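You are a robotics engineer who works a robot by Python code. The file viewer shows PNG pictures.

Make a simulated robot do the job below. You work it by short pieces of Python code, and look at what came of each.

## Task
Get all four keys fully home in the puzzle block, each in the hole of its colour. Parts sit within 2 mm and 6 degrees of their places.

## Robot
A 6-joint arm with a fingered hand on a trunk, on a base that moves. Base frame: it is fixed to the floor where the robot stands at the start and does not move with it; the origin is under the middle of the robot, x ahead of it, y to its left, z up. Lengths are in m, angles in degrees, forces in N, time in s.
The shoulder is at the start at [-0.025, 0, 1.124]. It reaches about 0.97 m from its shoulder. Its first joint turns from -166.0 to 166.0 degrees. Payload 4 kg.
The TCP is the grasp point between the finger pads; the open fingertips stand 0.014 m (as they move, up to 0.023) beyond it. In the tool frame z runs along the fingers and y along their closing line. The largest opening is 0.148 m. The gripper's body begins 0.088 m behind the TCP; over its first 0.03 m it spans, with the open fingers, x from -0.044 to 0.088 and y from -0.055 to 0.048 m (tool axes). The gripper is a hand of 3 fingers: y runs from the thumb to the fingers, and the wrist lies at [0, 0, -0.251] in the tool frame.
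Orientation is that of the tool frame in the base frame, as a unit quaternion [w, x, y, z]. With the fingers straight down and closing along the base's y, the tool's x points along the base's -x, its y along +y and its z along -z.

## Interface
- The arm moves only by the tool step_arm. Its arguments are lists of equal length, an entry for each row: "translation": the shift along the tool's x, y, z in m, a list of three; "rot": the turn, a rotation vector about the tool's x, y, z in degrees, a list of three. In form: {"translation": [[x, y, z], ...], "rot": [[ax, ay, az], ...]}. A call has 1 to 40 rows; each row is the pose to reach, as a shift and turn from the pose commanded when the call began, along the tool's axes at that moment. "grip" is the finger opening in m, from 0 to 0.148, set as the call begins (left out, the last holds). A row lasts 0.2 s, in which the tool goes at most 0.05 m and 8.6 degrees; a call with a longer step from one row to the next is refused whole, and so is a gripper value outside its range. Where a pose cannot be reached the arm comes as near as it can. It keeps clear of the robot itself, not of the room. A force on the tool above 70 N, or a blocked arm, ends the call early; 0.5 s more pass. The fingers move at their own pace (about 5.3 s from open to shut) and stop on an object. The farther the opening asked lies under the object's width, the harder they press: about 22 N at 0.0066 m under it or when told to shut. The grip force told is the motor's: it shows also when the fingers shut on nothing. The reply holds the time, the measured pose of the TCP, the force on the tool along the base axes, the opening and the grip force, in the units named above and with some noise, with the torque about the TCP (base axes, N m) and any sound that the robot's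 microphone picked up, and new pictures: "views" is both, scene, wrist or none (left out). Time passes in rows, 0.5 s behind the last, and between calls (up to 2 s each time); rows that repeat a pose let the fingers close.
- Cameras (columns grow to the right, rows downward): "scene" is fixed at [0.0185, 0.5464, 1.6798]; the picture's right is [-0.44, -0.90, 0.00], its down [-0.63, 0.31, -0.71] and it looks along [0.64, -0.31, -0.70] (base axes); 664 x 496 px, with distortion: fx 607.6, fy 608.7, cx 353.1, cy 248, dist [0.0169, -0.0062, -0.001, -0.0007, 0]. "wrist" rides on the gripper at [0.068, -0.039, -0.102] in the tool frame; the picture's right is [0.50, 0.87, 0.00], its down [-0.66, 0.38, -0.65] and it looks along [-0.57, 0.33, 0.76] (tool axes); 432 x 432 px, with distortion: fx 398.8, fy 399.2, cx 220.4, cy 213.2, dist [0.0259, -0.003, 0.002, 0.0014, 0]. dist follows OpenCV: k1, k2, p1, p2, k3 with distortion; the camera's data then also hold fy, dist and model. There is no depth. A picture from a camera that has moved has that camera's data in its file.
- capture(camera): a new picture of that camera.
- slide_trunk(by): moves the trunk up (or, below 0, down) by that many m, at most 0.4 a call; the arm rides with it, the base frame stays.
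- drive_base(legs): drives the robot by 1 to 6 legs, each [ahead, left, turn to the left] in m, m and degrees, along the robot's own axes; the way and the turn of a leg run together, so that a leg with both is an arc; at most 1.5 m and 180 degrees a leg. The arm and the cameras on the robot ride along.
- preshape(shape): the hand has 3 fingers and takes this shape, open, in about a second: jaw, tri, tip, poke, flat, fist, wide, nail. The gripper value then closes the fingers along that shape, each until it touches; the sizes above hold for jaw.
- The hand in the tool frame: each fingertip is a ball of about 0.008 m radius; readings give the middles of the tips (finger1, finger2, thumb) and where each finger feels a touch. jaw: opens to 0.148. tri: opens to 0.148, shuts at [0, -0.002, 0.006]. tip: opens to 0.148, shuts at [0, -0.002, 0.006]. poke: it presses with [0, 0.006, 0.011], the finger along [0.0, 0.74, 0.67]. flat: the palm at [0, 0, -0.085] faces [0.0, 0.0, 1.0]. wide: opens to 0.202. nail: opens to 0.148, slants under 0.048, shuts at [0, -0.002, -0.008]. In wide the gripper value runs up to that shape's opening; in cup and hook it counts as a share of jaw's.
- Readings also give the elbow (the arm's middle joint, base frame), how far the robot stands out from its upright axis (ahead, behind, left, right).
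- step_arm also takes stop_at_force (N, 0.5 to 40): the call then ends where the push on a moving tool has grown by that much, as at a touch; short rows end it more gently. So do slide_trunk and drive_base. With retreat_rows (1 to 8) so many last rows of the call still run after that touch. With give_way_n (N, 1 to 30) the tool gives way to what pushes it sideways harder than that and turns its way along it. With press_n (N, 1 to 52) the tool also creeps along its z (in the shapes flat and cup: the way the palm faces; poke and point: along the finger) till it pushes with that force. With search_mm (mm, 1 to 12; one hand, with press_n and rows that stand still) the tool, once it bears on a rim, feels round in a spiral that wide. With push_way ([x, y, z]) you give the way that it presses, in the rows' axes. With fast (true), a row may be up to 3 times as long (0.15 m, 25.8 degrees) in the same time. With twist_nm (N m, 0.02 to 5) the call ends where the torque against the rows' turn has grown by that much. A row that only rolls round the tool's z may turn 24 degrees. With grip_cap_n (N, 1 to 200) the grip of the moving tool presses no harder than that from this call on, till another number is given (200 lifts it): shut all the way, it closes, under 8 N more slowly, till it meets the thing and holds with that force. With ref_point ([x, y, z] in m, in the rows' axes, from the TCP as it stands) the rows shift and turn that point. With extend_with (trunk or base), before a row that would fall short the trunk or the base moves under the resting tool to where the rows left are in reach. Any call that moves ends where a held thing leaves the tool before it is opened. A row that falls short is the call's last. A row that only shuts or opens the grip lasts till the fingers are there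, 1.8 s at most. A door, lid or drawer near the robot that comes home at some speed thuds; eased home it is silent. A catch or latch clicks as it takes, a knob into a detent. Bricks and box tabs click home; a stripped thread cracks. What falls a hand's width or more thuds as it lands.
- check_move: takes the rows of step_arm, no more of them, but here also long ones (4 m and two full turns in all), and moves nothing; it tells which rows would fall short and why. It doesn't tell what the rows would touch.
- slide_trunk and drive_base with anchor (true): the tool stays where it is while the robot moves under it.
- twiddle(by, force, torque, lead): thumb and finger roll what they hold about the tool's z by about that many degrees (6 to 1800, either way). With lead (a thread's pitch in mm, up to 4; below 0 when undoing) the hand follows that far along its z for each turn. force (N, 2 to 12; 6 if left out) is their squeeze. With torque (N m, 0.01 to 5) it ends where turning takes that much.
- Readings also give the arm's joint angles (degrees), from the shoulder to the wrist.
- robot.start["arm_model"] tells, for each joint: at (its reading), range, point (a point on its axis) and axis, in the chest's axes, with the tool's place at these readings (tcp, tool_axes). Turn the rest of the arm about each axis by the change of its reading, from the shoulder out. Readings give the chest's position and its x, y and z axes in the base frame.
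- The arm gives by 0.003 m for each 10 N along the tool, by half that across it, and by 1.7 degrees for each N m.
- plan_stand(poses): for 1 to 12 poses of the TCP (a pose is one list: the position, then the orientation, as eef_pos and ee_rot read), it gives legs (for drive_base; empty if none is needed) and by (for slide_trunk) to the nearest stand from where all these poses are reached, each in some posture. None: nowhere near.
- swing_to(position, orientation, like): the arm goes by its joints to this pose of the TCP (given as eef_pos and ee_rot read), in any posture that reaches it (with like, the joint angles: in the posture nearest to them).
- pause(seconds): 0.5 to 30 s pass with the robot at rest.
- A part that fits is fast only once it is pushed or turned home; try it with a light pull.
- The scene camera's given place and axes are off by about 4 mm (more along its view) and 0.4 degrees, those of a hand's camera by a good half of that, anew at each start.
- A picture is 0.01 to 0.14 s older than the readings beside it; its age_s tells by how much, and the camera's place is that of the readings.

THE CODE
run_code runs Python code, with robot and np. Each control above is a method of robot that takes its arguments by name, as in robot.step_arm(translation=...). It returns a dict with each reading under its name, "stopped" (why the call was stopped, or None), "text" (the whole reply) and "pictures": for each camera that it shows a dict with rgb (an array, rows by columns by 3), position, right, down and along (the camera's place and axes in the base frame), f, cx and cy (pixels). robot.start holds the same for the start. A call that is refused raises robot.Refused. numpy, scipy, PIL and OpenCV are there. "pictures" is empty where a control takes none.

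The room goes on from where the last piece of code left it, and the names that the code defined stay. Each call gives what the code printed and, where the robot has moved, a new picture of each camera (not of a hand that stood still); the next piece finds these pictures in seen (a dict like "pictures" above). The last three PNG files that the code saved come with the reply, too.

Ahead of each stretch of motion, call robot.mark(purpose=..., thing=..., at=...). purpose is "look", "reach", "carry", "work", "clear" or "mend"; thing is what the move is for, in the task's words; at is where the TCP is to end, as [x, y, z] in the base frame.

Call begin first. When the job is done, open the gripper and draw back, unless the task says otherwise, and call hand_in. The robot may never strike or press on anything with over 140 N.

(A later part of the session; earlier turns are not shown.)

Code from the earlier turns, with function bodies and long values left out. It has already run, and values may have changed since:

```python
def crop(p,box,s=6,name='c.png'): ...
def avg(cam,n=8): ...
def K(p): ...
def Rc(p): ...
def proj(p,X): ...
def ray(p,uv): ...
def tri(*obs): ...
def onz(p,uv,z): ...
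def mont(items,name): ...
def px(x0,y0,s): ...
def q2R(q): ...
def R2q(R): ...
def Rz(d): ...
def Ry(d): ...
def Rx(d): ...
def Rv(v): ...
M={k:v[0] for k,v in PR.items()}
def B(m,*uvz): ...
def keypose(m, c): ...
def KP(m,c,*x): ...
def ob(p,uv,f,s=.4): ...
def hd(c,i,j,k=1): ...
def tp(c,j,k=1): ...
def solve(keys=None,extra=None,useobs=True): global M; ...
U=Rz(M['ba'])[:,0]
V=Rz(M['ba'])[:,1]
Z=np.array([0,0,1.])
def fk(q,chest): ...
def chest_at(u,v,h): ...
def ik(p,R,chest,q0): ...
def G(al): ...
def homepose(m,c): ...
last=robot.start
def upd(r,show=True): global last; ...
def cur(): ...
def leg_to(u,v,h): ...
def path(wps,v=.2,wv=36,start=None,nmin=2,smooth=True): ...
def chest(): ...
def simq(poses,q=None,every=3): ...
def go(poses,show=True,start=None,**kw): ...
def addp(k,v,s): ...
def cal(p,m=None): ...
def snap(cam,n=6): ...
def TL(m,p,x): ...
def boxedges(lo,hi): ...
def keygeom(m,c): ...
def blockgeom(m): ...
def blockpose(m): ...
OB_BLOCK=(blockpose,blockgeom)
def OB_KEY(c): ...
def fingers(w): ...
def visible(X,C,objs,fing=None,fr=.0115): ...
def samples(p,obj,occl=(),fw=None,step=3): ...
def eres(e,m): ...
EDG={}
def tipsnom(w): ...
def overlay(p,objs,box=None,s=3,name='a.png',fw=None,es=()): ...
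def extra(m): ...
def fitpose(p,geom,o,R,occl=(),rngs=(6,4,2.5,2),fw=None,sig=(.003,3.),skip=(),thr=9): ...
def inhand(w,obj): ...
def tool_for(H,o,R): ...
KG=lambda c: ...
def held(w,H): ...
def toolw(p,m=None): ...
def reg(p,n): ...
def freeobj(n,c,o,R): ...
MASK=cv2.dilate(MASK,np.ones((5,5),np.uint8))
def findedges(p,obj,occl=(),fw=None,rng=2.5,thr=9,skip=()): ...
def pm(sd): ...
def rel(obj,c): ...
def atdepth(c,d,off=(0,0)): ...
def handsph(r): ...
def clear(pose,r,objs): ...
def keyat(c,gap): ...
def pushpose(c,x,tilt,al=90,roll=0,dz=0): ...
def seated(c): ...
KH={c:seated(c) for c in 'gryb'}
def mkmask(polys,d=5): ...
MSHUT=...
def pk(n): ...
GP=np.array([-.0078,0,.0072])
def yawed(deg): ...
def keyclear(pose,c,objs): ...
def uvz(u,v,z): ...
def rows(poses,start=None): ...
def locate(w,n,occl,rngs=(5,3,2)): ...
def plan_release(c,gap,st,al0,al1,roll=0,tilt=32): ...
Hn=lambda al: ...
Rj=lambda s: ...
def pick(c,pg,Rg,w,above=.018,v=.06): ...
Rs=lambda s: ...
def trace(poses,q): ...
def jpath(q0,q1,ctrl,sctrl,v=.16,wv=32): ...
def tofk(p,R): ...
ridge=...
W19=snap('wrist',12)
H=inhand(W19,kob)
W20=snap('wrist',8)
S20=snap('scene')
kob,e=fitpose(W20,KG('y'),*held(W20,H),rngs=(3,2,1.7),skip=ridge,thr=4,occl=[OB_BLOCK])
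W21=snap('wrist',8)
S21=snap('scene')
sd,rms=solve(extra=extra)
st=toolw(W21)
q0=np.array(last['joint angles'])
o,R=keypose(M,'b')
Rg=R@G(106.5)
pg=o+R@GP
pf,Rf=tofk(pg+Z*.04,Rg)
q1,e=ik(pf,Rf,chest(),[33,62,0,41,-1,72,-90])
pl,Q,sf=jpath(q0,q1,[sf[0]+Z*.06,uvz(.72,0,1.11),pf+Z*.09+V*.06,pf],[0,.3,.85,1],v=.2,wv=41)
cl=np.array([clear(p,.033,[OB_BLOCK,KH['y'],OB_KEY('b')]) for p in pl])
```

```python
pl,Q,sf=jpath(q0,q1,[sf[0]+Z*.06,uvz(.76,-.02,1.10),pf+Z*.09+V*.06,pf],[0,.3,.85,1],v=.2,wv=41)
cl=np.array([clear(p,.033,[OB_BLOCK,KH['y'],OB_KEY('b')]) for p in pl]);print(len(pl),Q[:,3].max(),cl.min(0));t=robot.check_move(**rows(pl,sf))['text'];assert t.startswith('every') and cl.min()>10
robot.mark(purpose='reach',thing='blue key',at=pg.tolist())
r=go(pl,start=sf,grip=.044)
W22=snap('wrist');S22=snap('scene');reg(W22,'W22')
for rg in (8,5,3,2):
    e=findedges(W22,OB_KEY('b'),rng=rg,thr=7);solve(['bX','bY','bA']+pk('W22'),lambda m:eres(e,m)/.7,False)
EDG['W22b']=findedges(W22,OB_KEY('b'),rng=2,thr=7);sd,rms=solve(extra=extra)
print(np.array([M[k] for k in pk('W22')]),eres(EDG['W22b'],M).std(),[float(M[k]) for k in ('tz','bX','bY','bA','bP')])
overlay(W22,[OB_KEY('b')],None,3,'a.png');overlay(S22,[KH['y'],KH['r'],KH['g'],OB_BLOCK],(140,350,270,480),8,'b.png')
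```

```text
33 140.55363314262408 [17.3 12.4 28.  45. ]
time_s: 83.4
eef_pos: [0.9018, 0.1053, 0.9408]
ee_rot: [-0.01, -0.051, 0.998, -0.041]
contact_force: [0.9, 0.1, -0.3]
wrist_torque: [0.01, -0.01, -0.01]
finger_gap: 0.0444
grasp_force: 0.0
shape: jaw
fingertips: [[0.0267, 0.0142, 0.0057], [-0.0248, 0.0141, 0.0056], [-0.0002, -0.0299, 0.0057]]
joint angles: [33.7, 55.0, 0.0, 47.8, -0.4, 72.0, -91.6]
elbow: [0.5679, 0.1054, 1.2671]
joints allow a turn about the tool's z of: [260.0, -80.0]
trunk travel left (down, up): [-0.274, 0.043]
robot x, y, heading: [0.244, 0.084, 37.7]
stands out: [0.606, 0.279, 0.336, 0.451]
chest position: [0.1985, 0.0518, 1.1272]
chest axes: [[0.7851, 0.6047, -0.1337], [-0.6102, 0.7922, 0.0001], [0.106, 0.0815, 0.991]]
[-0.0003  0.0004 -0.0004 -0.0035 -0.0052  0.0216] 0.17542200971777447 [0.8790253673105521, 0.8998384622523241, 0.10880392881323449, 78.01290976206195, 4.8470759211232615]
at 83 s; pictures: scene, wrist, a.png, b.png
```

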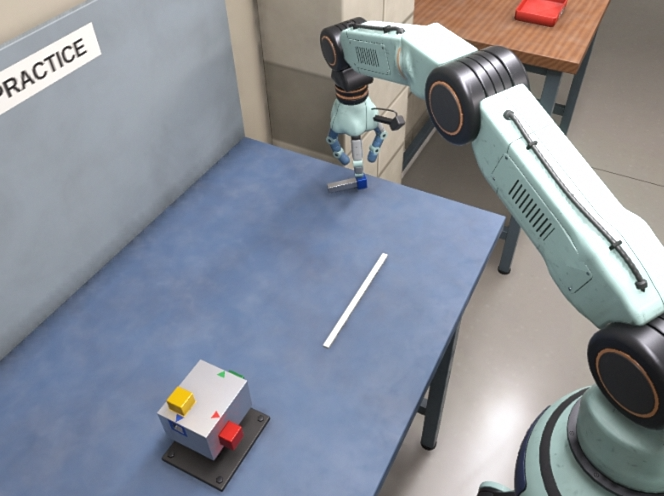

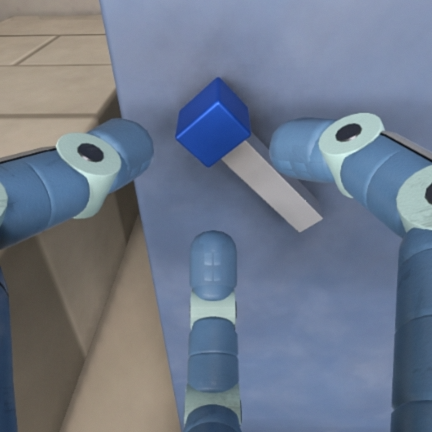

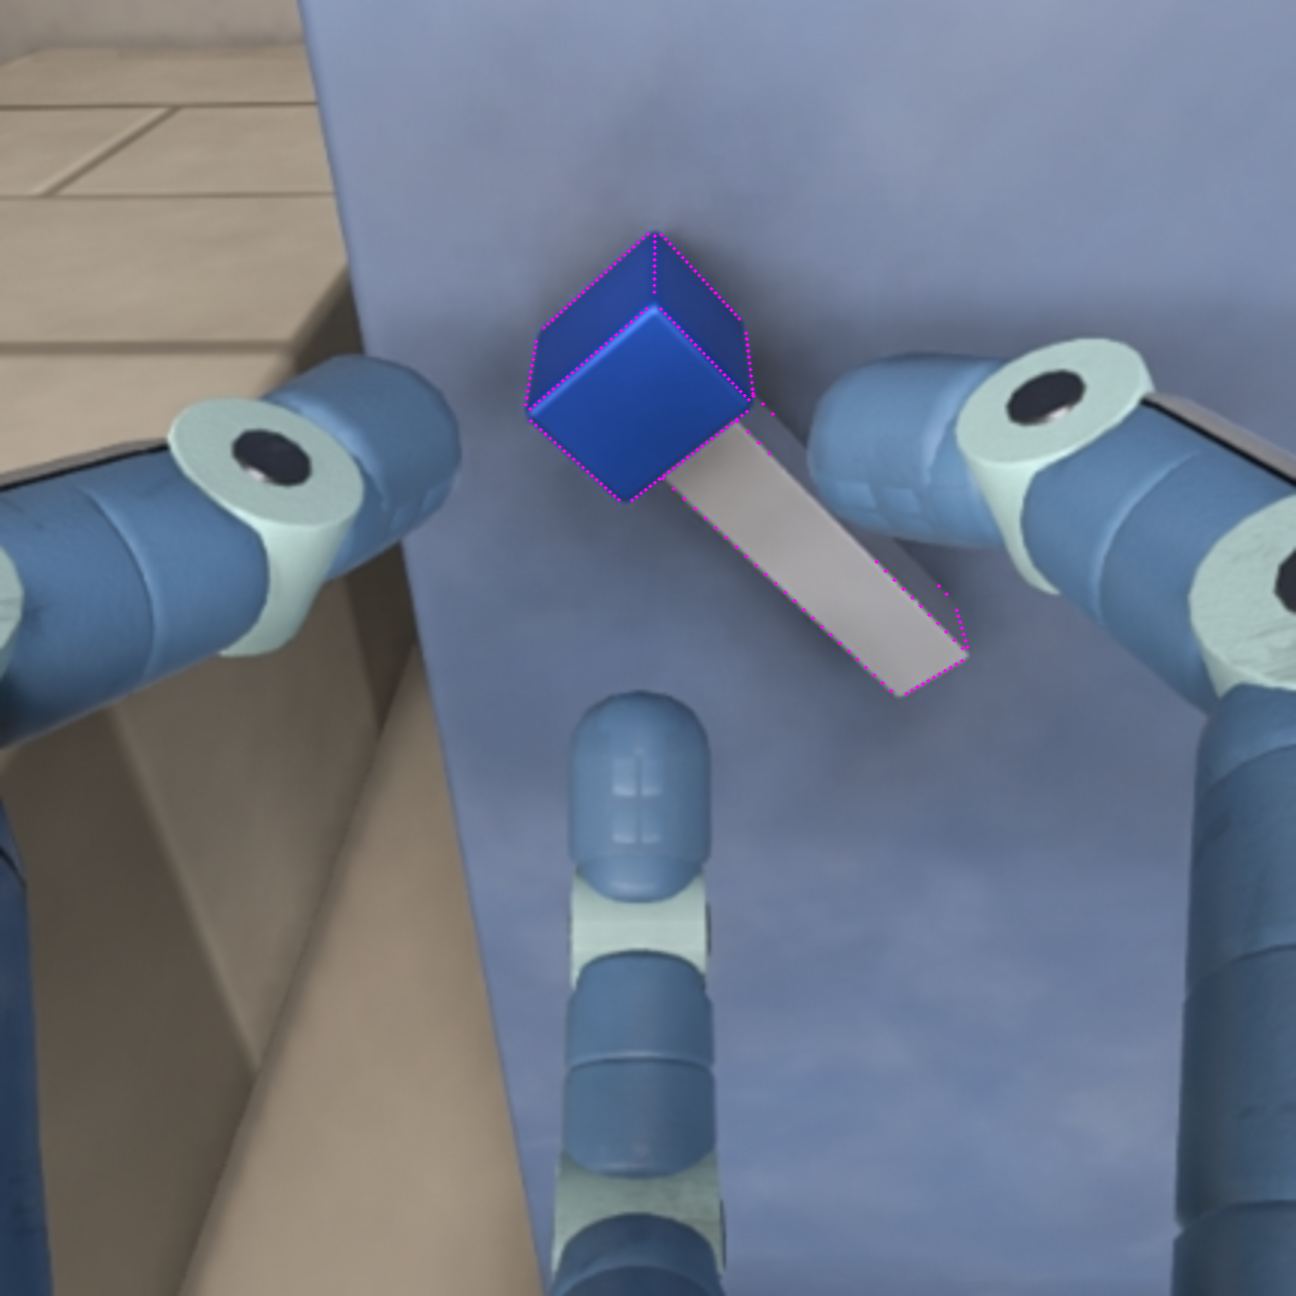

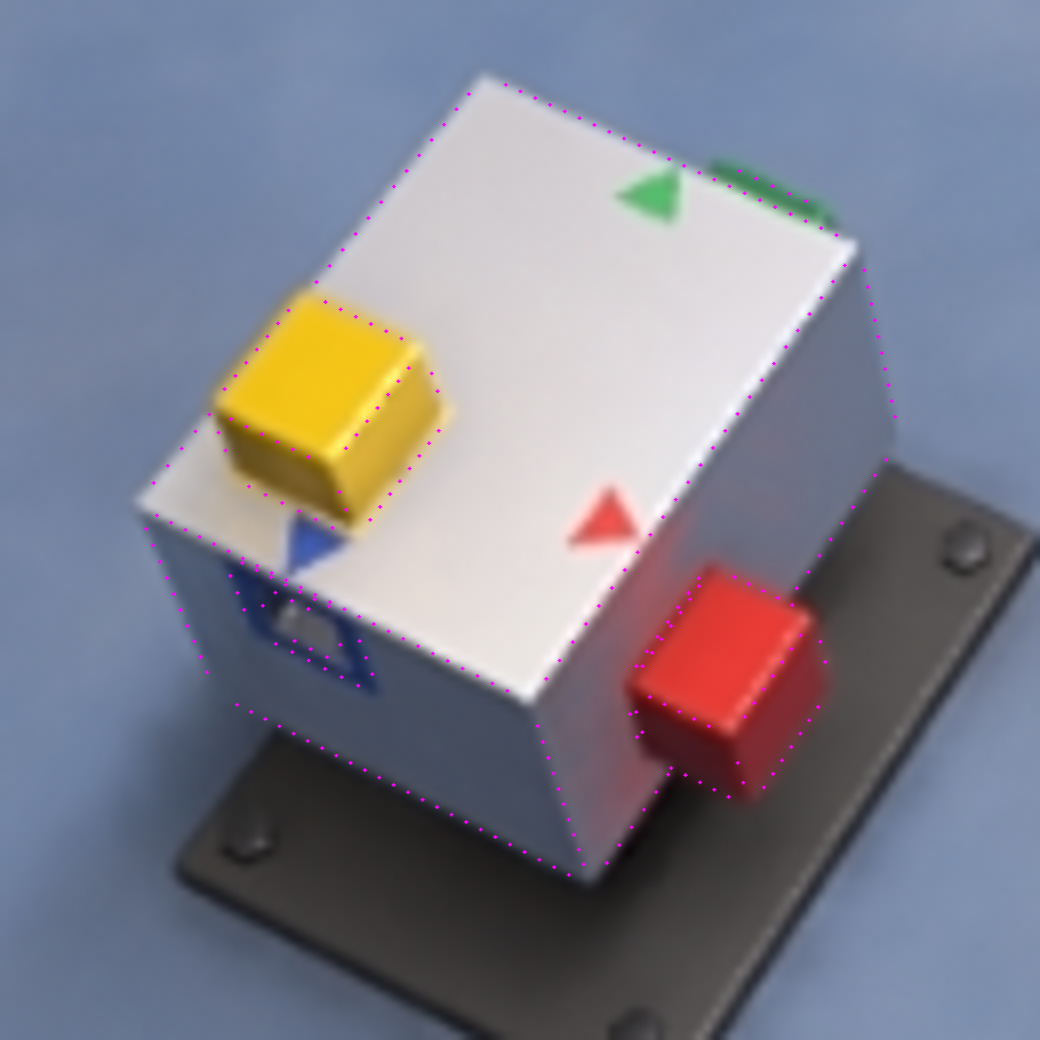

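```python
o,R=keypose(M,'b');Rg=R@G(106.5);pg=o+R@GP
W23,H=pick('b',pg,Rg,W22);print(H)
st=toolw(W23);q0=np.array(last['joint angles']);sf=fk(q0,chest())[:2];oh,Rh=homepose(M,'b')
pe,Re=atdepth('b',-.018);pf,Rf=tofk(pe,Re);q1,e=ik(pf,Rf,chest(),[-34,39,0,72,-5,63,109]);print(q1,e,pf@U,pf@V)
pl,Q,sf=jpath(q0,q1,[sf[0]+Z*.09,uvz(.74,-.1,1.07),pf+Z*.095+V*.01,pf+V*.012+Z*.015,pf],[0,.5,.95,1,1],v=.22,wv=40)
print(len(pl));print(Q[::3].round(0))
cl=np.array([np.r_[clear(p,.018,[OB_BLOCK,KH['y']]),keyclear(p,'b',[OB_BLOCK,KH['y']])] for p in pl]);print(cl[-14:]);print(robot.check_move(**rows(pl,sf))['text'])
```

```text
None [0.6, -0.6, 0.0] None
 fit n 172 rms 0.21 shift [ 0.0007 -0.0008 -0.0006] rot [-0.1094 -0.1049  0.1073]
err [0.     0.0003 0.0003]
time_s: 86.7
eef_pos: [0.9, 0.1031, 0.8996]
ee_rot: [-0.011, -0.039, 0.998, -0.041]
contact_force: [0.0, 0.2, -0.7]
mean force: [-0.09, -0.17, 0.28]
wrist_torque: [0.0, -0.01, 0.02]
finger_gap: 0.0231
grasp_force: 22.3
shape: jaw
fingertips: [[0.0147, 0.0089, 0.0053], [-0.0161, 0.01, 0.0054], [0.0002, -0.0158, 0.0056]]
touch: [[0.0098, 0.0074, 0.0046], [-0.013, 0.006, 0.0049], [-0.0015, -0.0122, 0.0046]]
joint angles: [33.6, 57.7, 0.0, 49.7, -0.4, 67.6, -90.1]
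elbow: [0.5723, 0.106, 1.2538]
joints allow a turn about the tool's z of: [260.0, -80.0]
trunk travel left (down, up): [-0.274, 0.043]
robot x, y, heading: [0.244, 0.084, 37.7]
stands out: [0.605, 0.279, 0.336, 0.443]
chest position: [0.1984, 0.0517, 1.1272]
chest axes: [[0.7851, 0.6047, -0.1336], [-0.6102, 0.7922, 0.0], [0.1059, 0.0815, 0.991]]
 fit n 101 rms 0.15 shift [ 0.003  -0.0013  0.0005] rot [ 1.2739  0.6364 -0.5627]
(array([-0.0035,  0.0094,  0.0064]), array([[-0.2933,  0.9557, -0.0251],
       [ 0.9559,  0.2935,  0.0045],
       [ 0.0116, -0.0227, -0.9997]]))
[-35.0155  38.0604   0.      74.322   -4.625   62.854  109.8486] 9.292771118359423e-14 0.7197155715296414 0.2554494183555945
22
[[ 34.  55.   0.  51.  -0.  68. -89.]
 [ 28.  40.   0.  68.  -1.  67. -66.]
 [ 17.  29.   0.  80.  -2.  66. -33.]
 [  5.  22.   0.  88.  -2.  65.  -0.]
 [-10.  19.   0.  90.  -3.  65.  32.]
 [-23.  21.   0.  86.  -4.  64.  64.]
 [-35.  29.   0.  77.  -4.  63.  97.]
 [-35.  38.   0.  74.  -5.  63. 110.]]
[[220.3 260.  154.9 252.1 304.  150.6]
 [186.6 225.8 161.3 212.8 263.  157.8]
 [153.2 196.6 166.7 174.4 222.3 164.1]
 [123.2 162.4 171.3 137.7 182.  169.3]
 [ 97.1 129.1 174.9 104.5 142.7 173.4]
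 [ 75.5  98.6 177.5  78.7 105.2 176.2]
 [ 69.5  66.6 178.9  68.2  72.  177.6]
 [ 69.7  50.6 179.   68.3  51.  177.6]
 [ 68.   49.  177.4  66.4  47.6 175.5]
 [ 66.4  53.3 172.9  60.9  42.6 170.3]
 [ 76.7  69.3 162.7  50.4  35.4 159.1]
 [ 71.7  74.7 133.4  31.5  31.2 129.7]
 [ 56.9  65.3 101.7  14.   25.3  99. ]
 [ 48.3  56.2  86.7   6.8  21.2  85.5]]
every row is in reach
fingertips at the last pose, as now bent (base frame): [[0.427, 0.652, 0.974], [0.411, 0.625, 0.975], [0.399, 0.653, 0.974]]
at 87 s; pictures: scene, wrist, a.png
```

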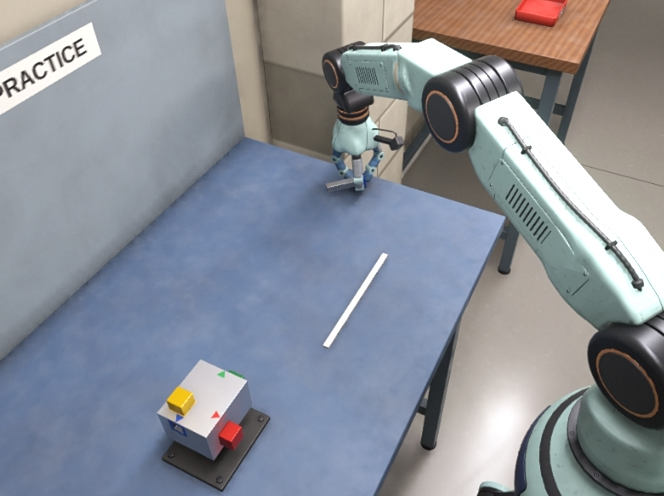

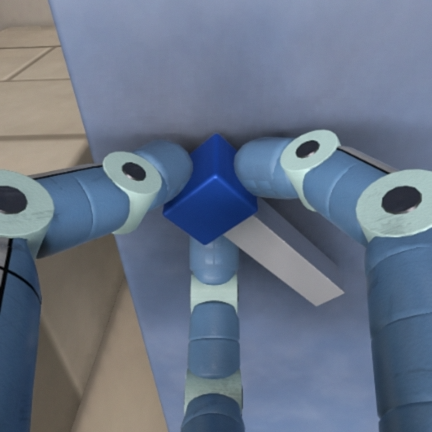

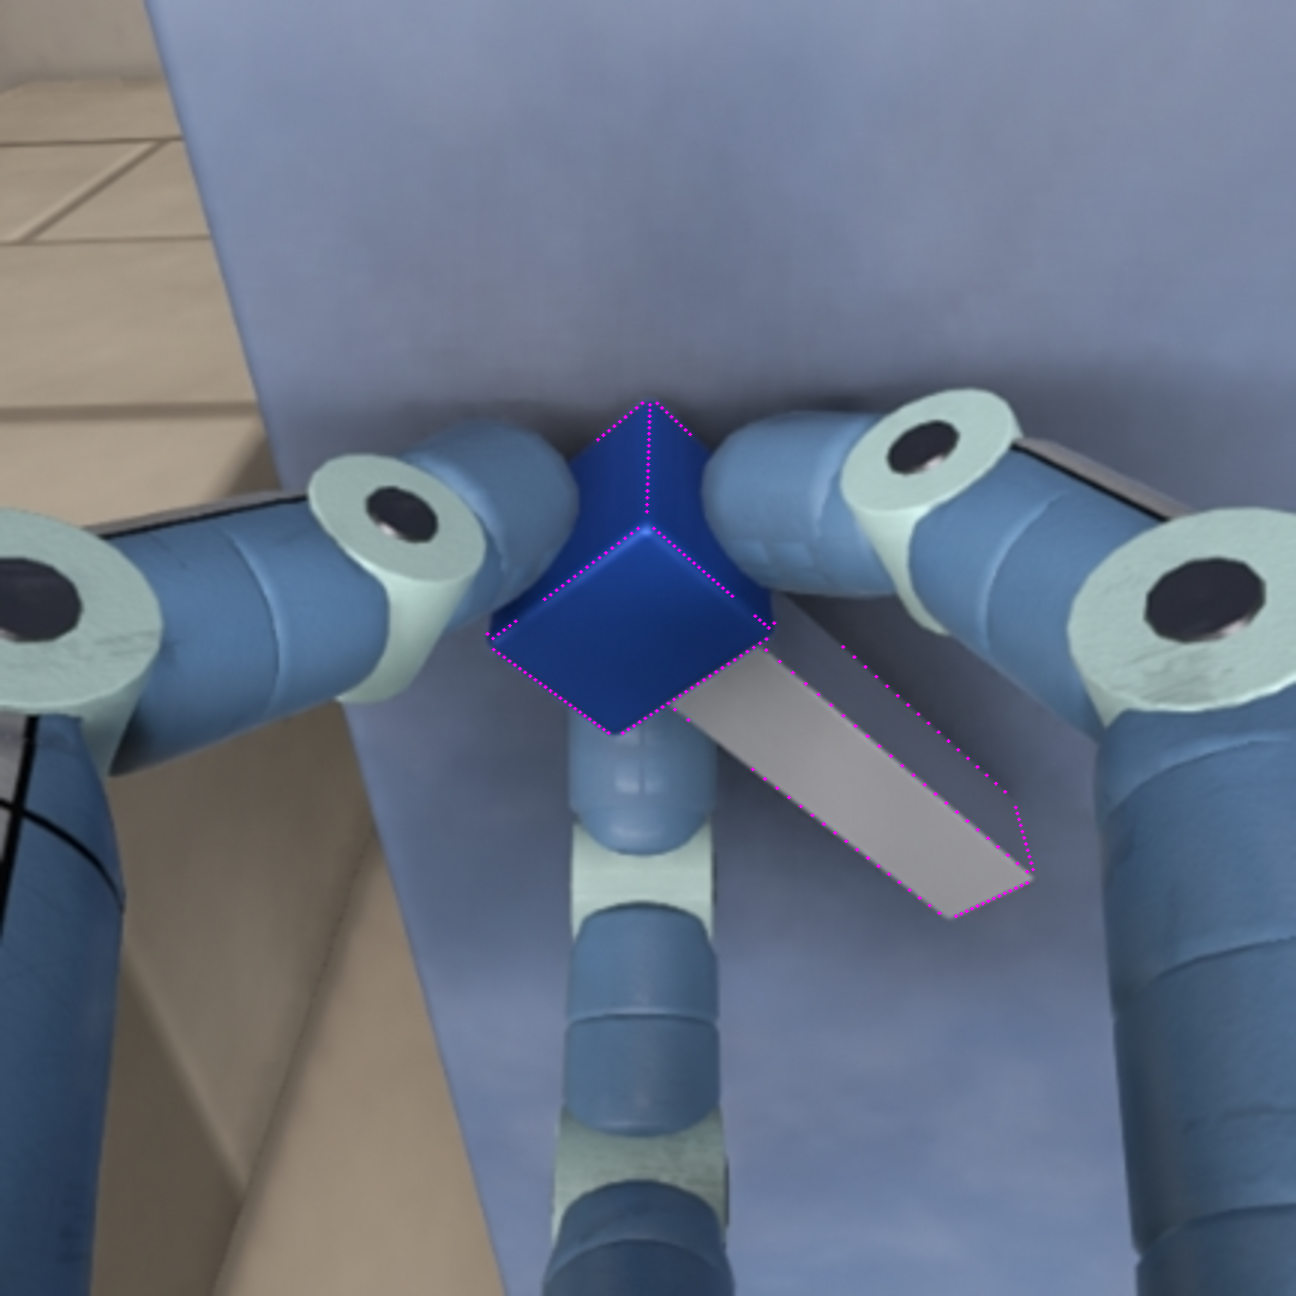

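```python
robot.mark(purpose='carry',thing='blue key',at=pf.tolist())
r=go(pl,start=sf)
W24=snap('wrist',12);W24['mask']=MASK;S24=snap('scene');print(toolw(W24)[0]-pe)
kob,e=fitpose(W24,KG('b'),*held(W24,H));rel(kob,'b')
EDG['W24B']=locate(W24,'W24',[kob,KH['y'],KH['r']],(4,3,2));kob,e=fitpose(W24,KG('b'),*held(W24,H));K24=freeobj('K24','b',*kob[0](M))
for rg in (2.5,1.8):
    EDG['W24B']=findedges(W24,OB_BLOCK,[K24,KH['y'],KH['r']],rng=rg,thr=6);EDG['W24k']=findedges(W24,K24,rng=rg,thr=5);EDG['S24k']=findedges(S24,K24,[OB_BLOCK],W24,rng=1.3)
    sd,rms=solve(extra=extra);rel(K24,'b')
print(M['bu'],M['bzz'],M['Lb'],{k:(len(e['ei']),float(eres(e,M).std().round(2))) for k,e in EDG.items() if '24' in k})
overlay(W24,[K24,OB_BLOCK,KH['y'],KH['r']],(150,120,400,432),4,'a.png',es=[EDG['W24B']]);overlay(S24,[K24,OB_BLOCK],(100,376,250,496),7,'b.png',es=[EDG['S24k']])
```

```text
time_s: 91.5
eef_pos: [0.4104, 0.6448, 0.9799]
ee_rot: [0.01, 0.889, 0.458, -0.012]
contact_force: [0.0, -0.3, -0.4]
wrist_torque: [-0.03, -0.01, -0.04]
finger_gap: 0.023
grasp_force: 22.6
shape: jaw
fingertips: [[0.0151, 0.0089, 0.0049], [-0.0177, 0.0095, 0.0048], [0.0002, -0.0158, 0.0056]]
touch: [[0.0109, 0.0071, 0.0052], [-0.0135, 0.0067, 0.0051], [-0.0017, -0.0124, 0.0044]]
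joint angles: [-35.2, 38.6, 0.0, 73.8, -4.7, 63.3, 110.2]
elbow: [0.3273, 0.3456, 1.3621]
joints allow a turn about the tool's z of: [60.0, -280.0]
trunk travel left (down, up): [-0.274, 0.043]
robot x, y, heading: [0.244, 0.084, 37.7]
stands out: [0.558, 0.279, 0.424, 0.26]
chest position: [0.1985, 0.0519, 1.1272]
chest axes: [[0.7851, 0.6047, -0.1338], [-0.6102, 0.7922, 0.0], [0.106, 0.0817, 0.991]]
[-0.0004  0.0009 -0.002 ]
 fit n 97 rms 0.17 shift [-0.0001 -0.0004  0.    ] rot [ 1.0802 -0.1761 -0.7026]
tip in hole frame mm [-19.    -1.12  -1.5 ] head [-78.86  -0.14  -1.93] rot [ 0.68 -0.42 -0.94]
located [ 0.      0.0016 -0.0001 -0.1877  0.0387 -0.0134] 129 0.26074559645104234
 fit n 97 rms 0.17 shift [-0.0001 -0.0004  0.    ] rot [ 1.0802 -0.1761 -0.7026]
tip in hole frame mm [-19.65  -0.38  -1.82] head [-79.54   0.64  -2.29] rot [ 0.61 -0.45 -0.98]
tip in hole frame mm [-19.54  -0.39  -1.91] head [-79.41   0.69  -2.35] rot [ 0.61 -0.43 -1.03]
0.04607359957697593 -0.014041450299809858 0.05988698361405186 {'W24B': (129, 0.24), 'W24k': (97, 0.17), 'S24k': (20, 0.22)}
at 91 s; pictures: scene, wrist, a.png, b.png
```

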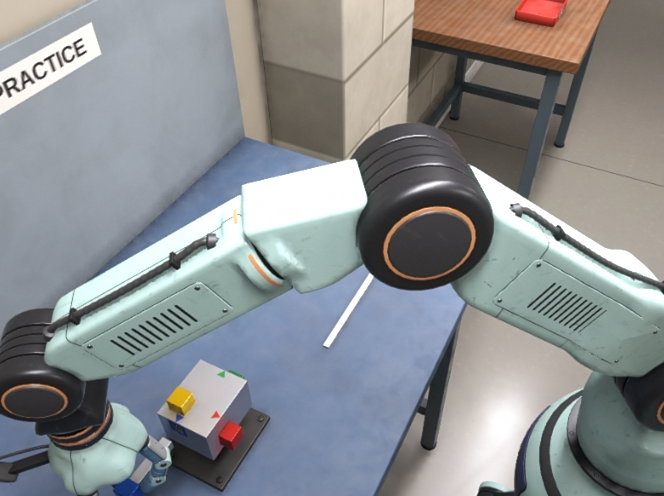

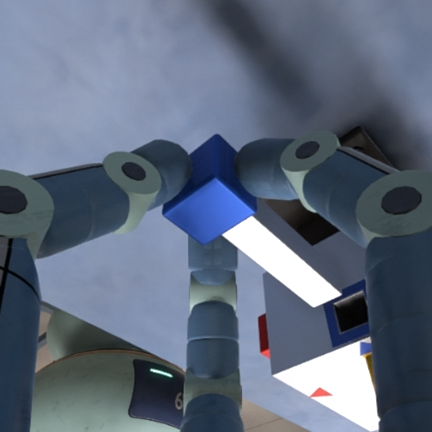

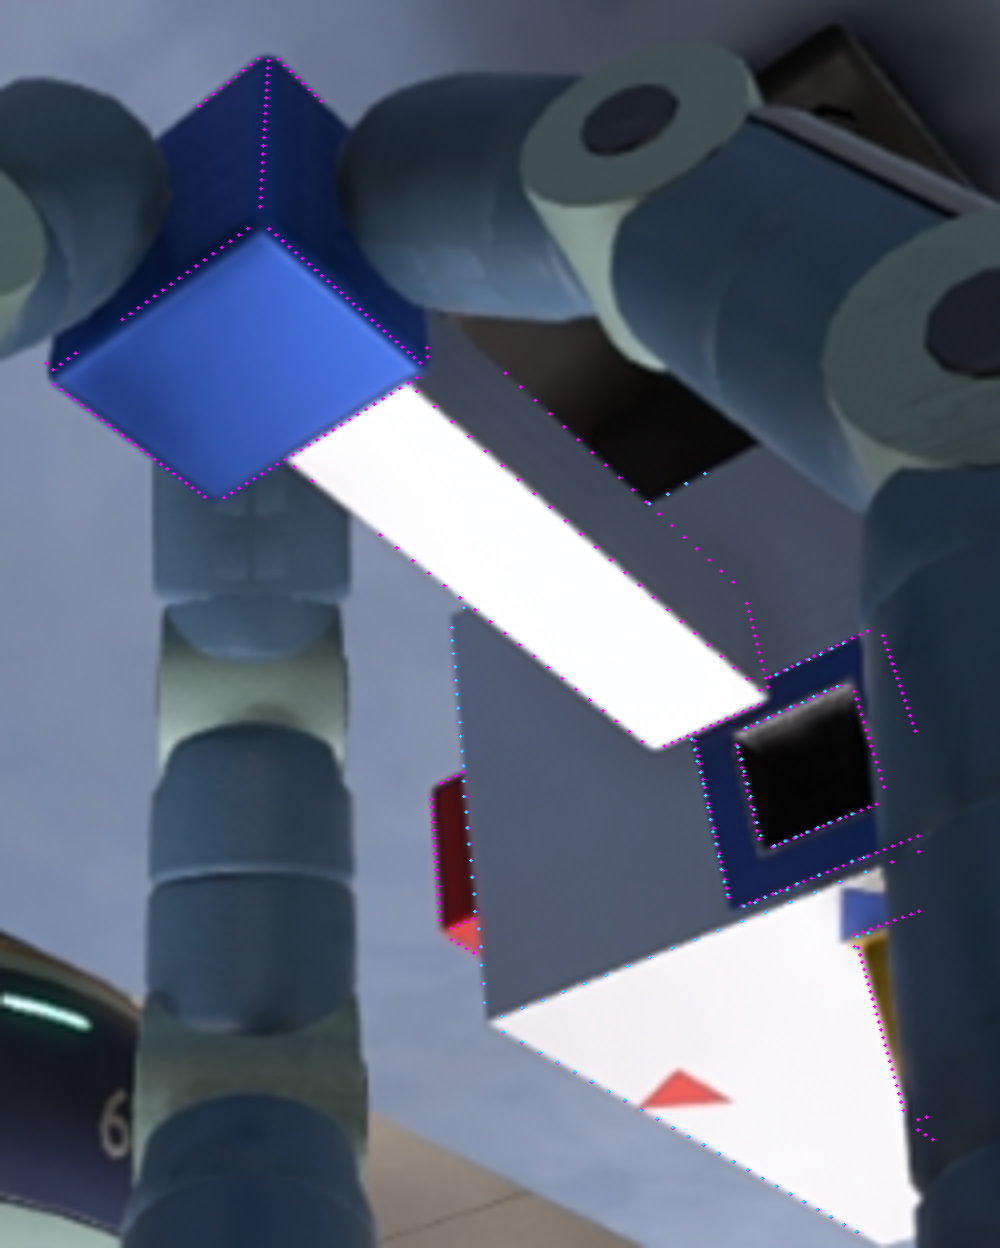

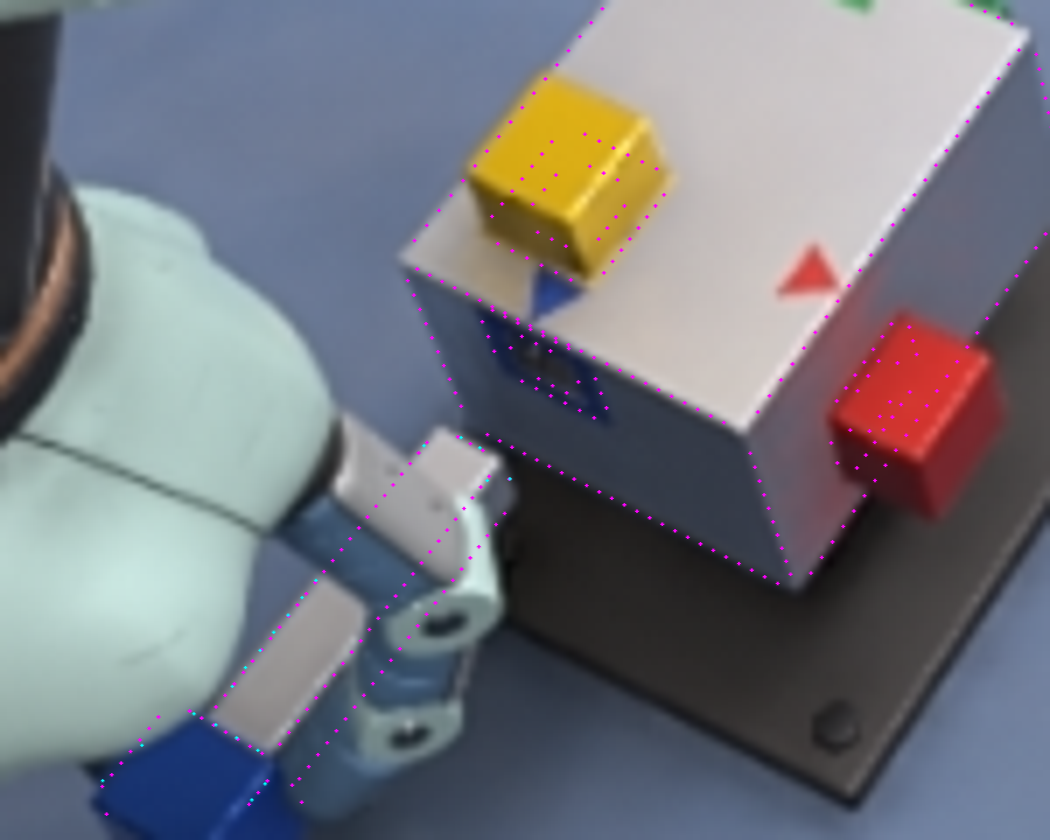

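```python
H=inhand(W24,K24);oh,Rh=homepose(M,'b');st=toolw(W24)
print([(d,clear(atdepth('b',d),.02,[OB_BLOCK,KH['y']]),clear(atdepth('b',d),.03,[OB_BLOCK,KH['y']])) for d in (.019,.021,.023)])
pl=[atdepth('b',d) for d in (-.016,-.012,-.007,-.0035,-.001,.001,.003,.006,.01,.014,.018,.021)]
robot.mark(purpose='work',thing='blue key',at=pl[-1][0].tolist())
r=go(pl,start=st,stop_at_force=6)
W25=snap('wrist');W25['mask']=MASK;S25=snap('scene')
kob,e=fitpose(W25,KG('b'),*held(W25,H),occl=[OB_BLOCK]);eb=locate(W25,'W25',[kob,KH['y'],KH['r']],(4,3,2));kob,e=fitpose(W25,KG('b'),*held(W25,H),occl=[OB_BLOCK]);rel(kob,'b')
overlay(W25,[kob,OB_BLOCK,KH['y'],KH['r']],None,3,'a.png')
st=toolw(W25);gap=float(-(kob[0](M)[0]-oh)@Rh[:,0])
plA,plB=plan_release('b',gap,st,106.5,90,roll=10,tilt=30)
for p in plA: print(Rh.T@(p[0]-oh),clear(p,.03,[OB_BLOCK,keyat('b',gap)]))
for p,rr_ in zip(plB,np.linspace(.028,.01,len(plB))): print(Rh.T@(p[0]-oh),clear(p,rr_,[OB_BLOCK,keyat('b',gap)]))
pH=pushpose('b',-.026,30,90,10);print(clear(pH,.008,[OB_BLOCK,KH['y']]))
simq(plA+plB+[pH],every=3);print(robot.check_move(**rows(plA+plB+[pH],st))['text'])
```

```text
[(0.019, array([11.4, 27. , 86. ]), array([ 6.3, 26.1, 85.7])), (0.021, array([ 9.5, 25.8, 86. ]), array([ 4.4, 24.6, 85.7])), (0.023, array([ 7.5, 24.3, 86. ]), array([ 2.5, 23.1, 85.7]))]
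time_s: 94.4
eef_pos: [0.4362, 0.6125, 0.9824]
ee_rot: [0.007, 0.884, 0.467, -0.018]
contact_force: [-0.4, 0.2, -2.8]
wrist_torque: [0.06, 0.03, -0.08]
finger_gap: 0.0231
grasp_force: 22.5
shape: jaw
fingertips: [[0.015, 0.0082, 0.0049], [-0.0167, 0.0083, 0.005], [0.0002, -0.0158, 0.0056]]
touch: [[0.0098, 0.0066, 0.0048], [-0.0137, 0.0073, 0.0053], [-0.0007, -0.012, 0.0047]]
joint angles: [-31.5, 34.9, 0.0, 79.8, -3.8, 60.9, 105.2]
elbow: [0.3384, 0.3204, 1.3804]
joints allow a turn about the tool's z of: [60.0, -270.0]
trunk travel left (down, up): [-0.274, 0.043]
robot x, y, heading: [0.244, 0.084, 37.7]
stands out: [0.558, 0.279, 0.383, 0.26]
chest position: [0.1983, 0.0519, 1.1272]
chest axes: [[0.7851, 0.6047, -0.1337], [-0.6102, 0.7922, -0.0002], [0.1058, 0.0817, 0.991]]
 fit n 61 rms 0.28 shift [-0.0002 -0.0001 -0.0001] rot [-0.1199  0.4958 -0.4699]
located [ 0.0008  0.0004 -0.0017 -0.1362  0.1485  0.0138] 101 0.4296700016341811
 fit n 61 rms 0.28 shift [-0.0002 -0.0001 -0.0001] rot [-0.1199  0.4958 -0.4699]
tip in hole frame mm [21.96 -0.19 -0.18] head [-37.93   0.27   0.25] rot [-0.1   0.41 -0.44]
[-0.0477  0.0014  0.0065] [ 3.4  3.4 86. ]
[-0.0477  0.0014  0.0065] [ 3.4  3.4 86. ]
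[-0.0477  0.0014  0.0065] [ 3.4  3.4 86. ]
[-0.0487  0.0014  0.0065] [ 4.4  3.4 86. ]
[-0.0534 -0.0008  0.0065] [ 9.2  3.2 86.1]
[-0.0655 -0.0021  0.0065] [23.1  3.4 86. ]
[-0.0746 -0.0016  0.0062] [35.   4.  83.8]
[-0.0805 -0.0012  0.0057] [43.3  4.7 81. ]
[-0.0851 -0.0007  0.005 ] [50.4  7.  78.2]
[-0.0883 -0.0004  0.0045] [55.4  9.3 76. ]
[-0.0897 -0.0003  0.0043] [57.8 10.5 74.9]
[-0.0903 -0.0003  0.0042] [59.5 11.  75.1]
[-0.0908 -0.0004  0.004 ] [62.  11.8 75.3]
[-0.09   -0.0004  0.0037] [63.4 11.9 75.7]
[-0.0876 -0.0005  0.0035] [63.  10.5 76.3]
[-0.0838 -0.0005  0.0033] [60.9  7.7 77.1]
[-0.0809 -0.0005  0.0032] [59.1  5.9 78.1]
[-0.0794 -0.0006  0.0031] [58.6  5.3 78.6]
[12.2 23.6 79.1]
0 [0.435 0.612 0.981] [-32.  35.   0.  80.  -4.  61. 105.] 0.0
3 [0.434 0.613 0.981] [-32.  35.   0.  80.  -4.  61. 106.] 0.0
6 [0.416 0.631 0.981] [-36.  38.   0.  75. -10.  65. 120.] 0.0
9 [0.408 0.643 0.979] [-42.  44.   0.  66. -21.  76. 134.] 0.0
12 [0.407 0.645 0.978] [-44.  46.   0.  64. -26.  78. 140.] 0.0
15 [0.411 0.639 0.978] [-45.  48.   0.  64. -32.  81. 148.] 0.0
18 [0.442 0.599 0.978] [-43.  42.   0.  75. -34.  76. 150.] 0.0
every row is in reach
fingertips at the last pose, as now bent (base frame): [[0.461, 0.6, 0.981], [0.437, 0.58, 0.975], [0.439, 0.609, 0.966]]
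at 94 s; pictures: scene, wrist, a.png
```

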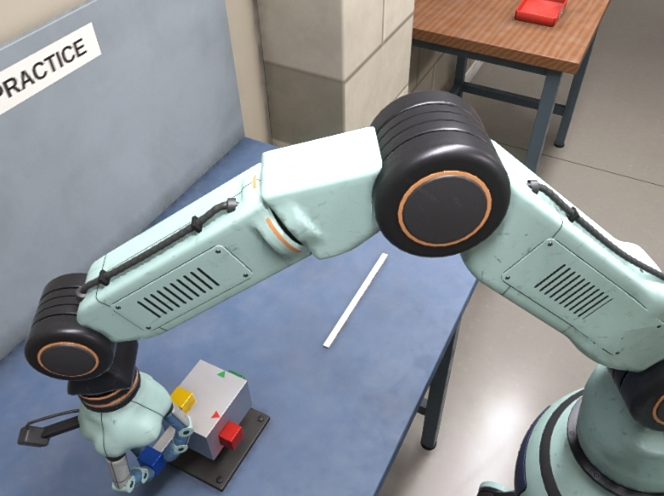

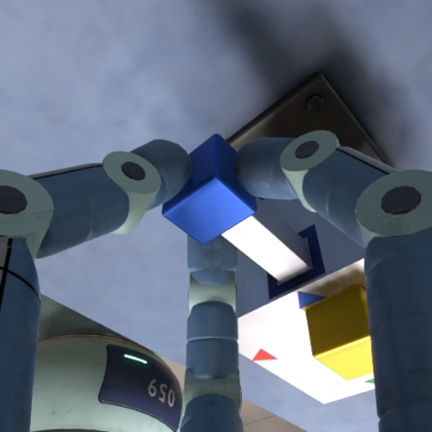

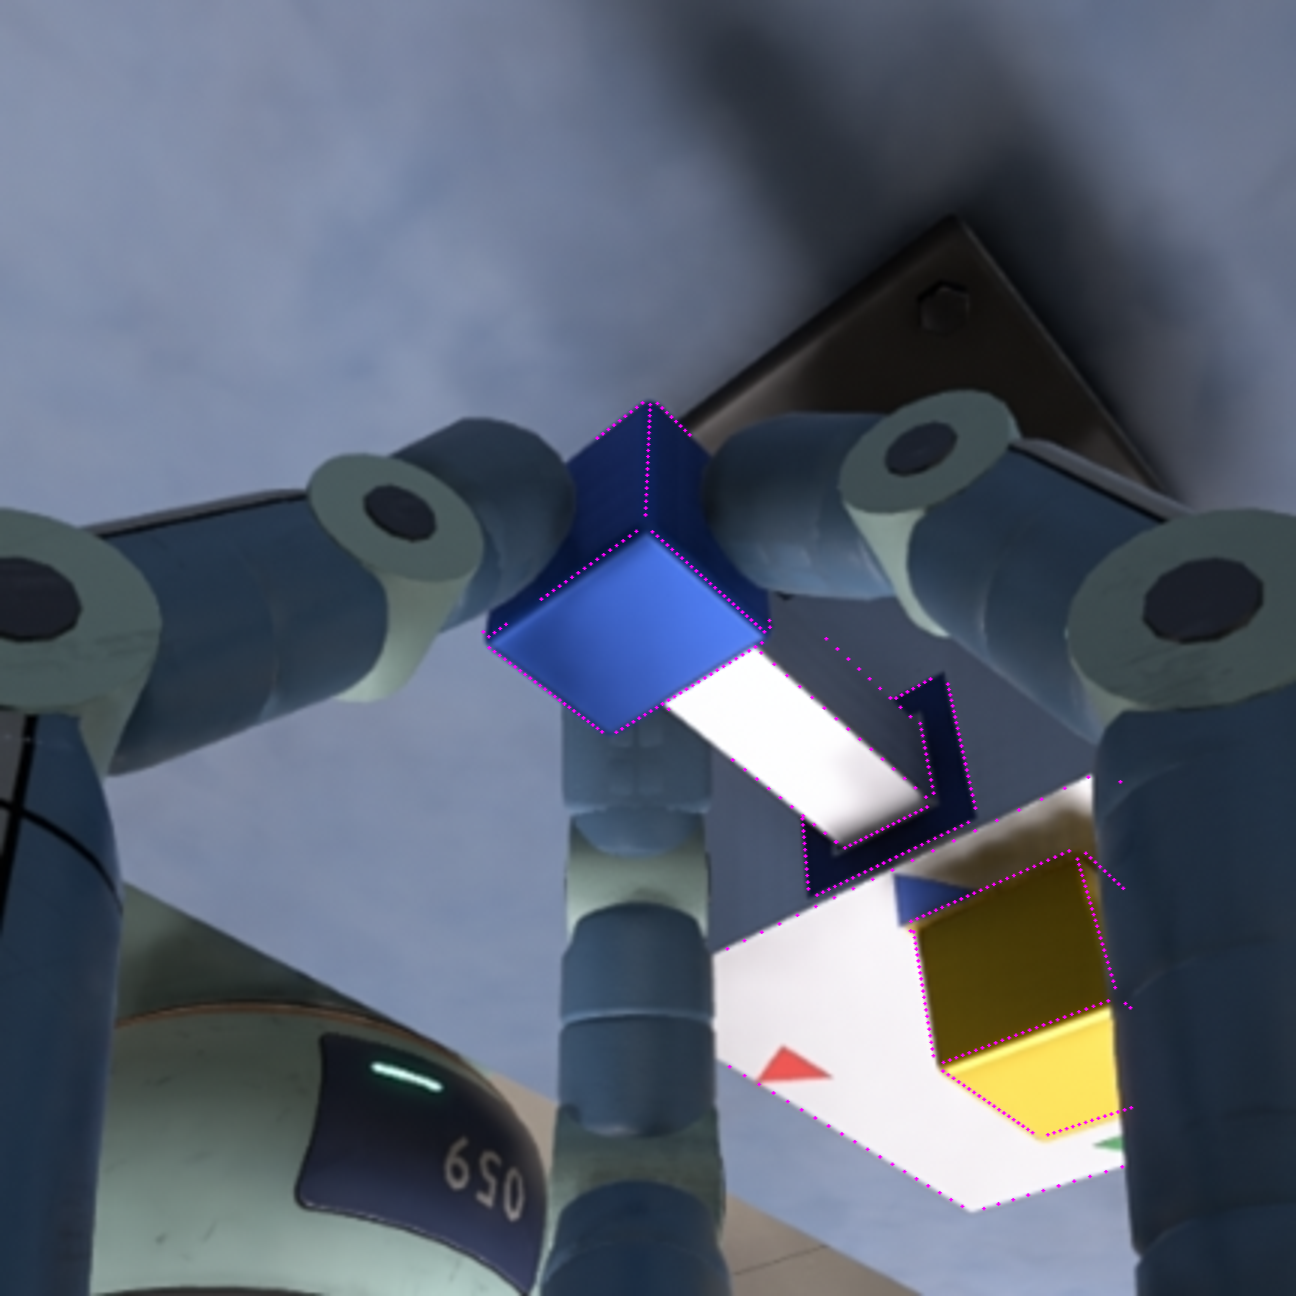

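```python
robot.mark(purpose='work',thing='blue key',at=pH[0].tolist())
r=go(plA,start=st,grip=.044,show=False);print(r['stopped'],r['finger_gap'],r['contact_force'],r.get('touch'));assert r['stopped'] is None
r=go(plB,start=plA[-1],grip=0.)
W26=snap('wrist');W26['mask']=MSHUT;S26=snap('scene');print(Rh.T@(toolw(W26)[0]-plB[-1][0]))
eb=locate(W26,'W26',[keyat('b',gap),KH['y'],KH['r']],(5,3,2));print(Rh.T@(toolw(W26)[0]-plB[-1][0]),(TL(M,W26,W26['tips'])-oh)@Rh)
overlay(W26,[keyat('b',gap),OB_BLOCK],None,2,'a.png');overlay(S26,[keyat('b',gap),OB_BLOCK,KH['y'],KH['r']],(100,376,250,496),7,'b.png')
```

```text
None 0.0422 [0.0, 0.5, 0.4] None
time_s: 99.7
eef_pos: [0.4143, 0.6364, 0.9789]
ee_rot: [0.213, 0.918, 0.291, 0.163]
contact_force: [-0.1, 0.3, 0.1]
wrist_torque: [0.0, -0.01, 0.02]
finger_gap: 0.0002
grasp_force: 3.0
shape: jaw
fingertips: [[0.0066, 0.0041, 0.007], [-0.0063, 0.0043, 0.0069], [-0.0003, -0.007, 0.0073]]
joint angles: [-45.5, 47.5, 0.0, 64.7, -32.9, 80.8, 149.2]
elbow: [0.2814, 0.3868, 1.3206]
joints allow a turn about the tool's z of: [20.0, -320.0]
trunk travel left (down, up): [-0.274, 0.043]
robot x, y, heading: [0.244, 0.084, 37.7]
stands out: [0.55, 0.279, 0.519, 0.26]
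chest position: [0.1984, 0.0517, 1.1272]
chest axes: [[0.7851, 0.6047, -0.1336], [-0.6102, 0.7922, 0.0], [0.1059, 0.0815, 0.991]]
[-0.0002 -0.0014  0.0005]
located [ 0.0006  0.0005 -0.0005  0.0065  0.0642  0.108 ] 89 0.18866414065200618
[-0.0003 -0.0006  0.    ] [[-0.0727  0.0061  0.0003]
 [-0.0725 -0.0066 -0.0018]
 [-0.0822  0.0003 -0.0065]]
at 100 s; pictures: scene, wrist, a.png, b.png
```

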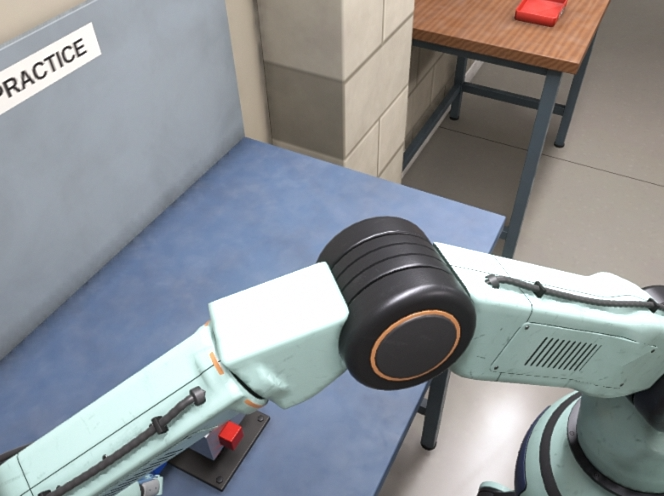

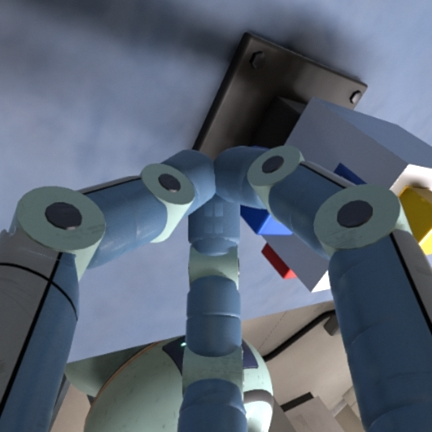

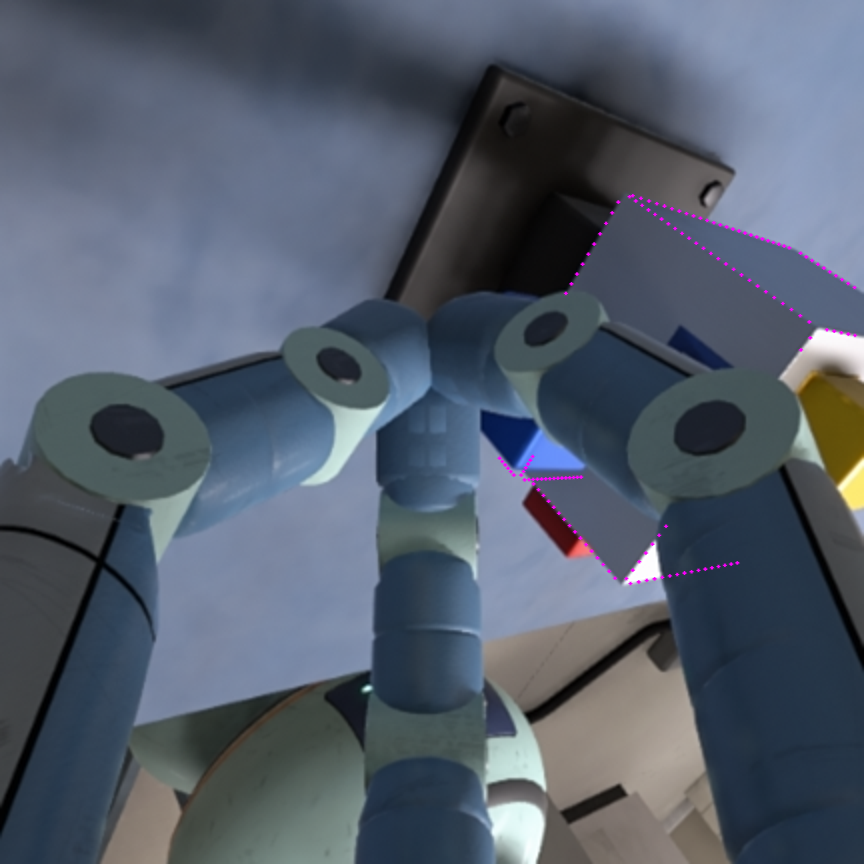

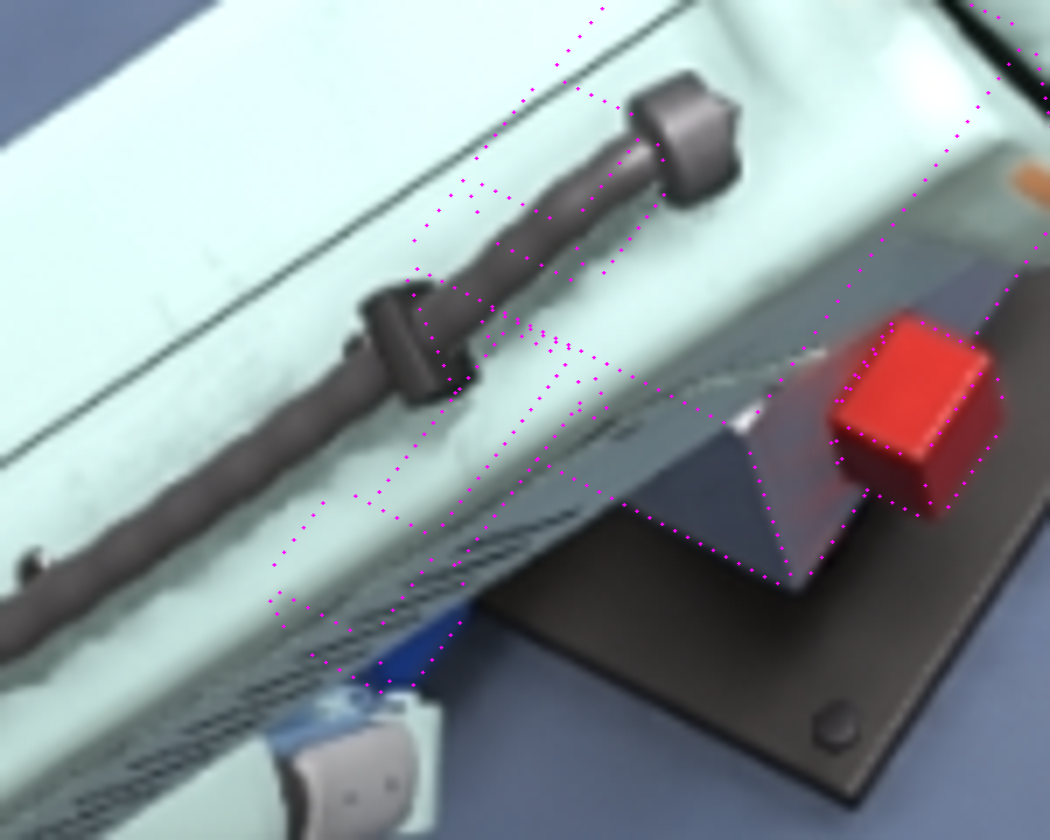

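```python
st=toolw(W26)
ds=list(np.arange(.005,.0451,.005))+[.047,.0485,.05,.0515,.053]
pl=[(st[0]+Rh[:,0]*d+Z*np.interp(d,[.005,.045],[-.001,.0007]),st[1]) for d in ds]
r=go(pl,start=st,stop_at_force=10)
W27=snap('wrist');W27['mask']=MSHUT;S27=snap('scene');eb=locate(W27,'W27',list(KH.values()),(5,3,2));print(Rh.T@(toolw(W27)[0]-st[0]),(TL(M,W27,W27['tips'])-oh)@Rh)
overlay(W27,list(KH.values())+[OB_BLOCK],None,3,'a.png');overlay(S27,list(KH.values())+[OB_BLOCK],(130,350,280,490),7,'b.png')
```

```text
time_s: 103.1
eef_pos: [0.4427, 0.5992, 0.9799]
ee_rot: [0.21, 0.919, 0.293, 0.163]
contact_force: [-2.7, 3.6, -0.9]
wrist_torque: [0.03, 0.0, 0.01]
finger_gap: 0.0001
grasp_force: 2.5
shape: jaw
fingertips: [[0.0079, 0.0024, 0.0066], [-0.0065, 0.0024, 0.0072], [0.0003, -0.0086, 0.0063]]
touch: [-, [-0.0053, 0.0029, 0.0083], -]
joint angles: [-42.4, 41.6, 0.0, 75.4, -34.2, 74.9, 149.4]
elbow: [0.2959, 0.3672, 1.352]
joints allow a turn about the tool's z of: [20.0, -320.0]
trunk travel left (down, up): [-0.274, 0.043]
robot x, y, heading: [0.244, 0.084, 37.7]
stands out: [0.55, 0.279, 0.472, 0.26]
chest position: [0.1988, 0.053, 1.127]
chest axes: [[0.7852, 0.6046, -0.1336], [-0.6101, 0.7923, -0.0006], [0.1056, 0.082, 0.991]]
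stopped in row 14: the force on the tool changed by as much as was asked; the commanded pose now lies on the row's line, as far along as the tool got
located [-0.0006  0.0002 -0.0005  0.0123  0.0332  0.0231] 86 0.21112324334796165
[0.0458 0.0004 0.0015] [[-0.0286  0.0079  0.0016]
 [-0.0282 -0.0062 -0.0015]
 [-0.0383  0.0013 -0.0048]]
at 103 s; pictures: scene, wrist, a.png, b.png
```

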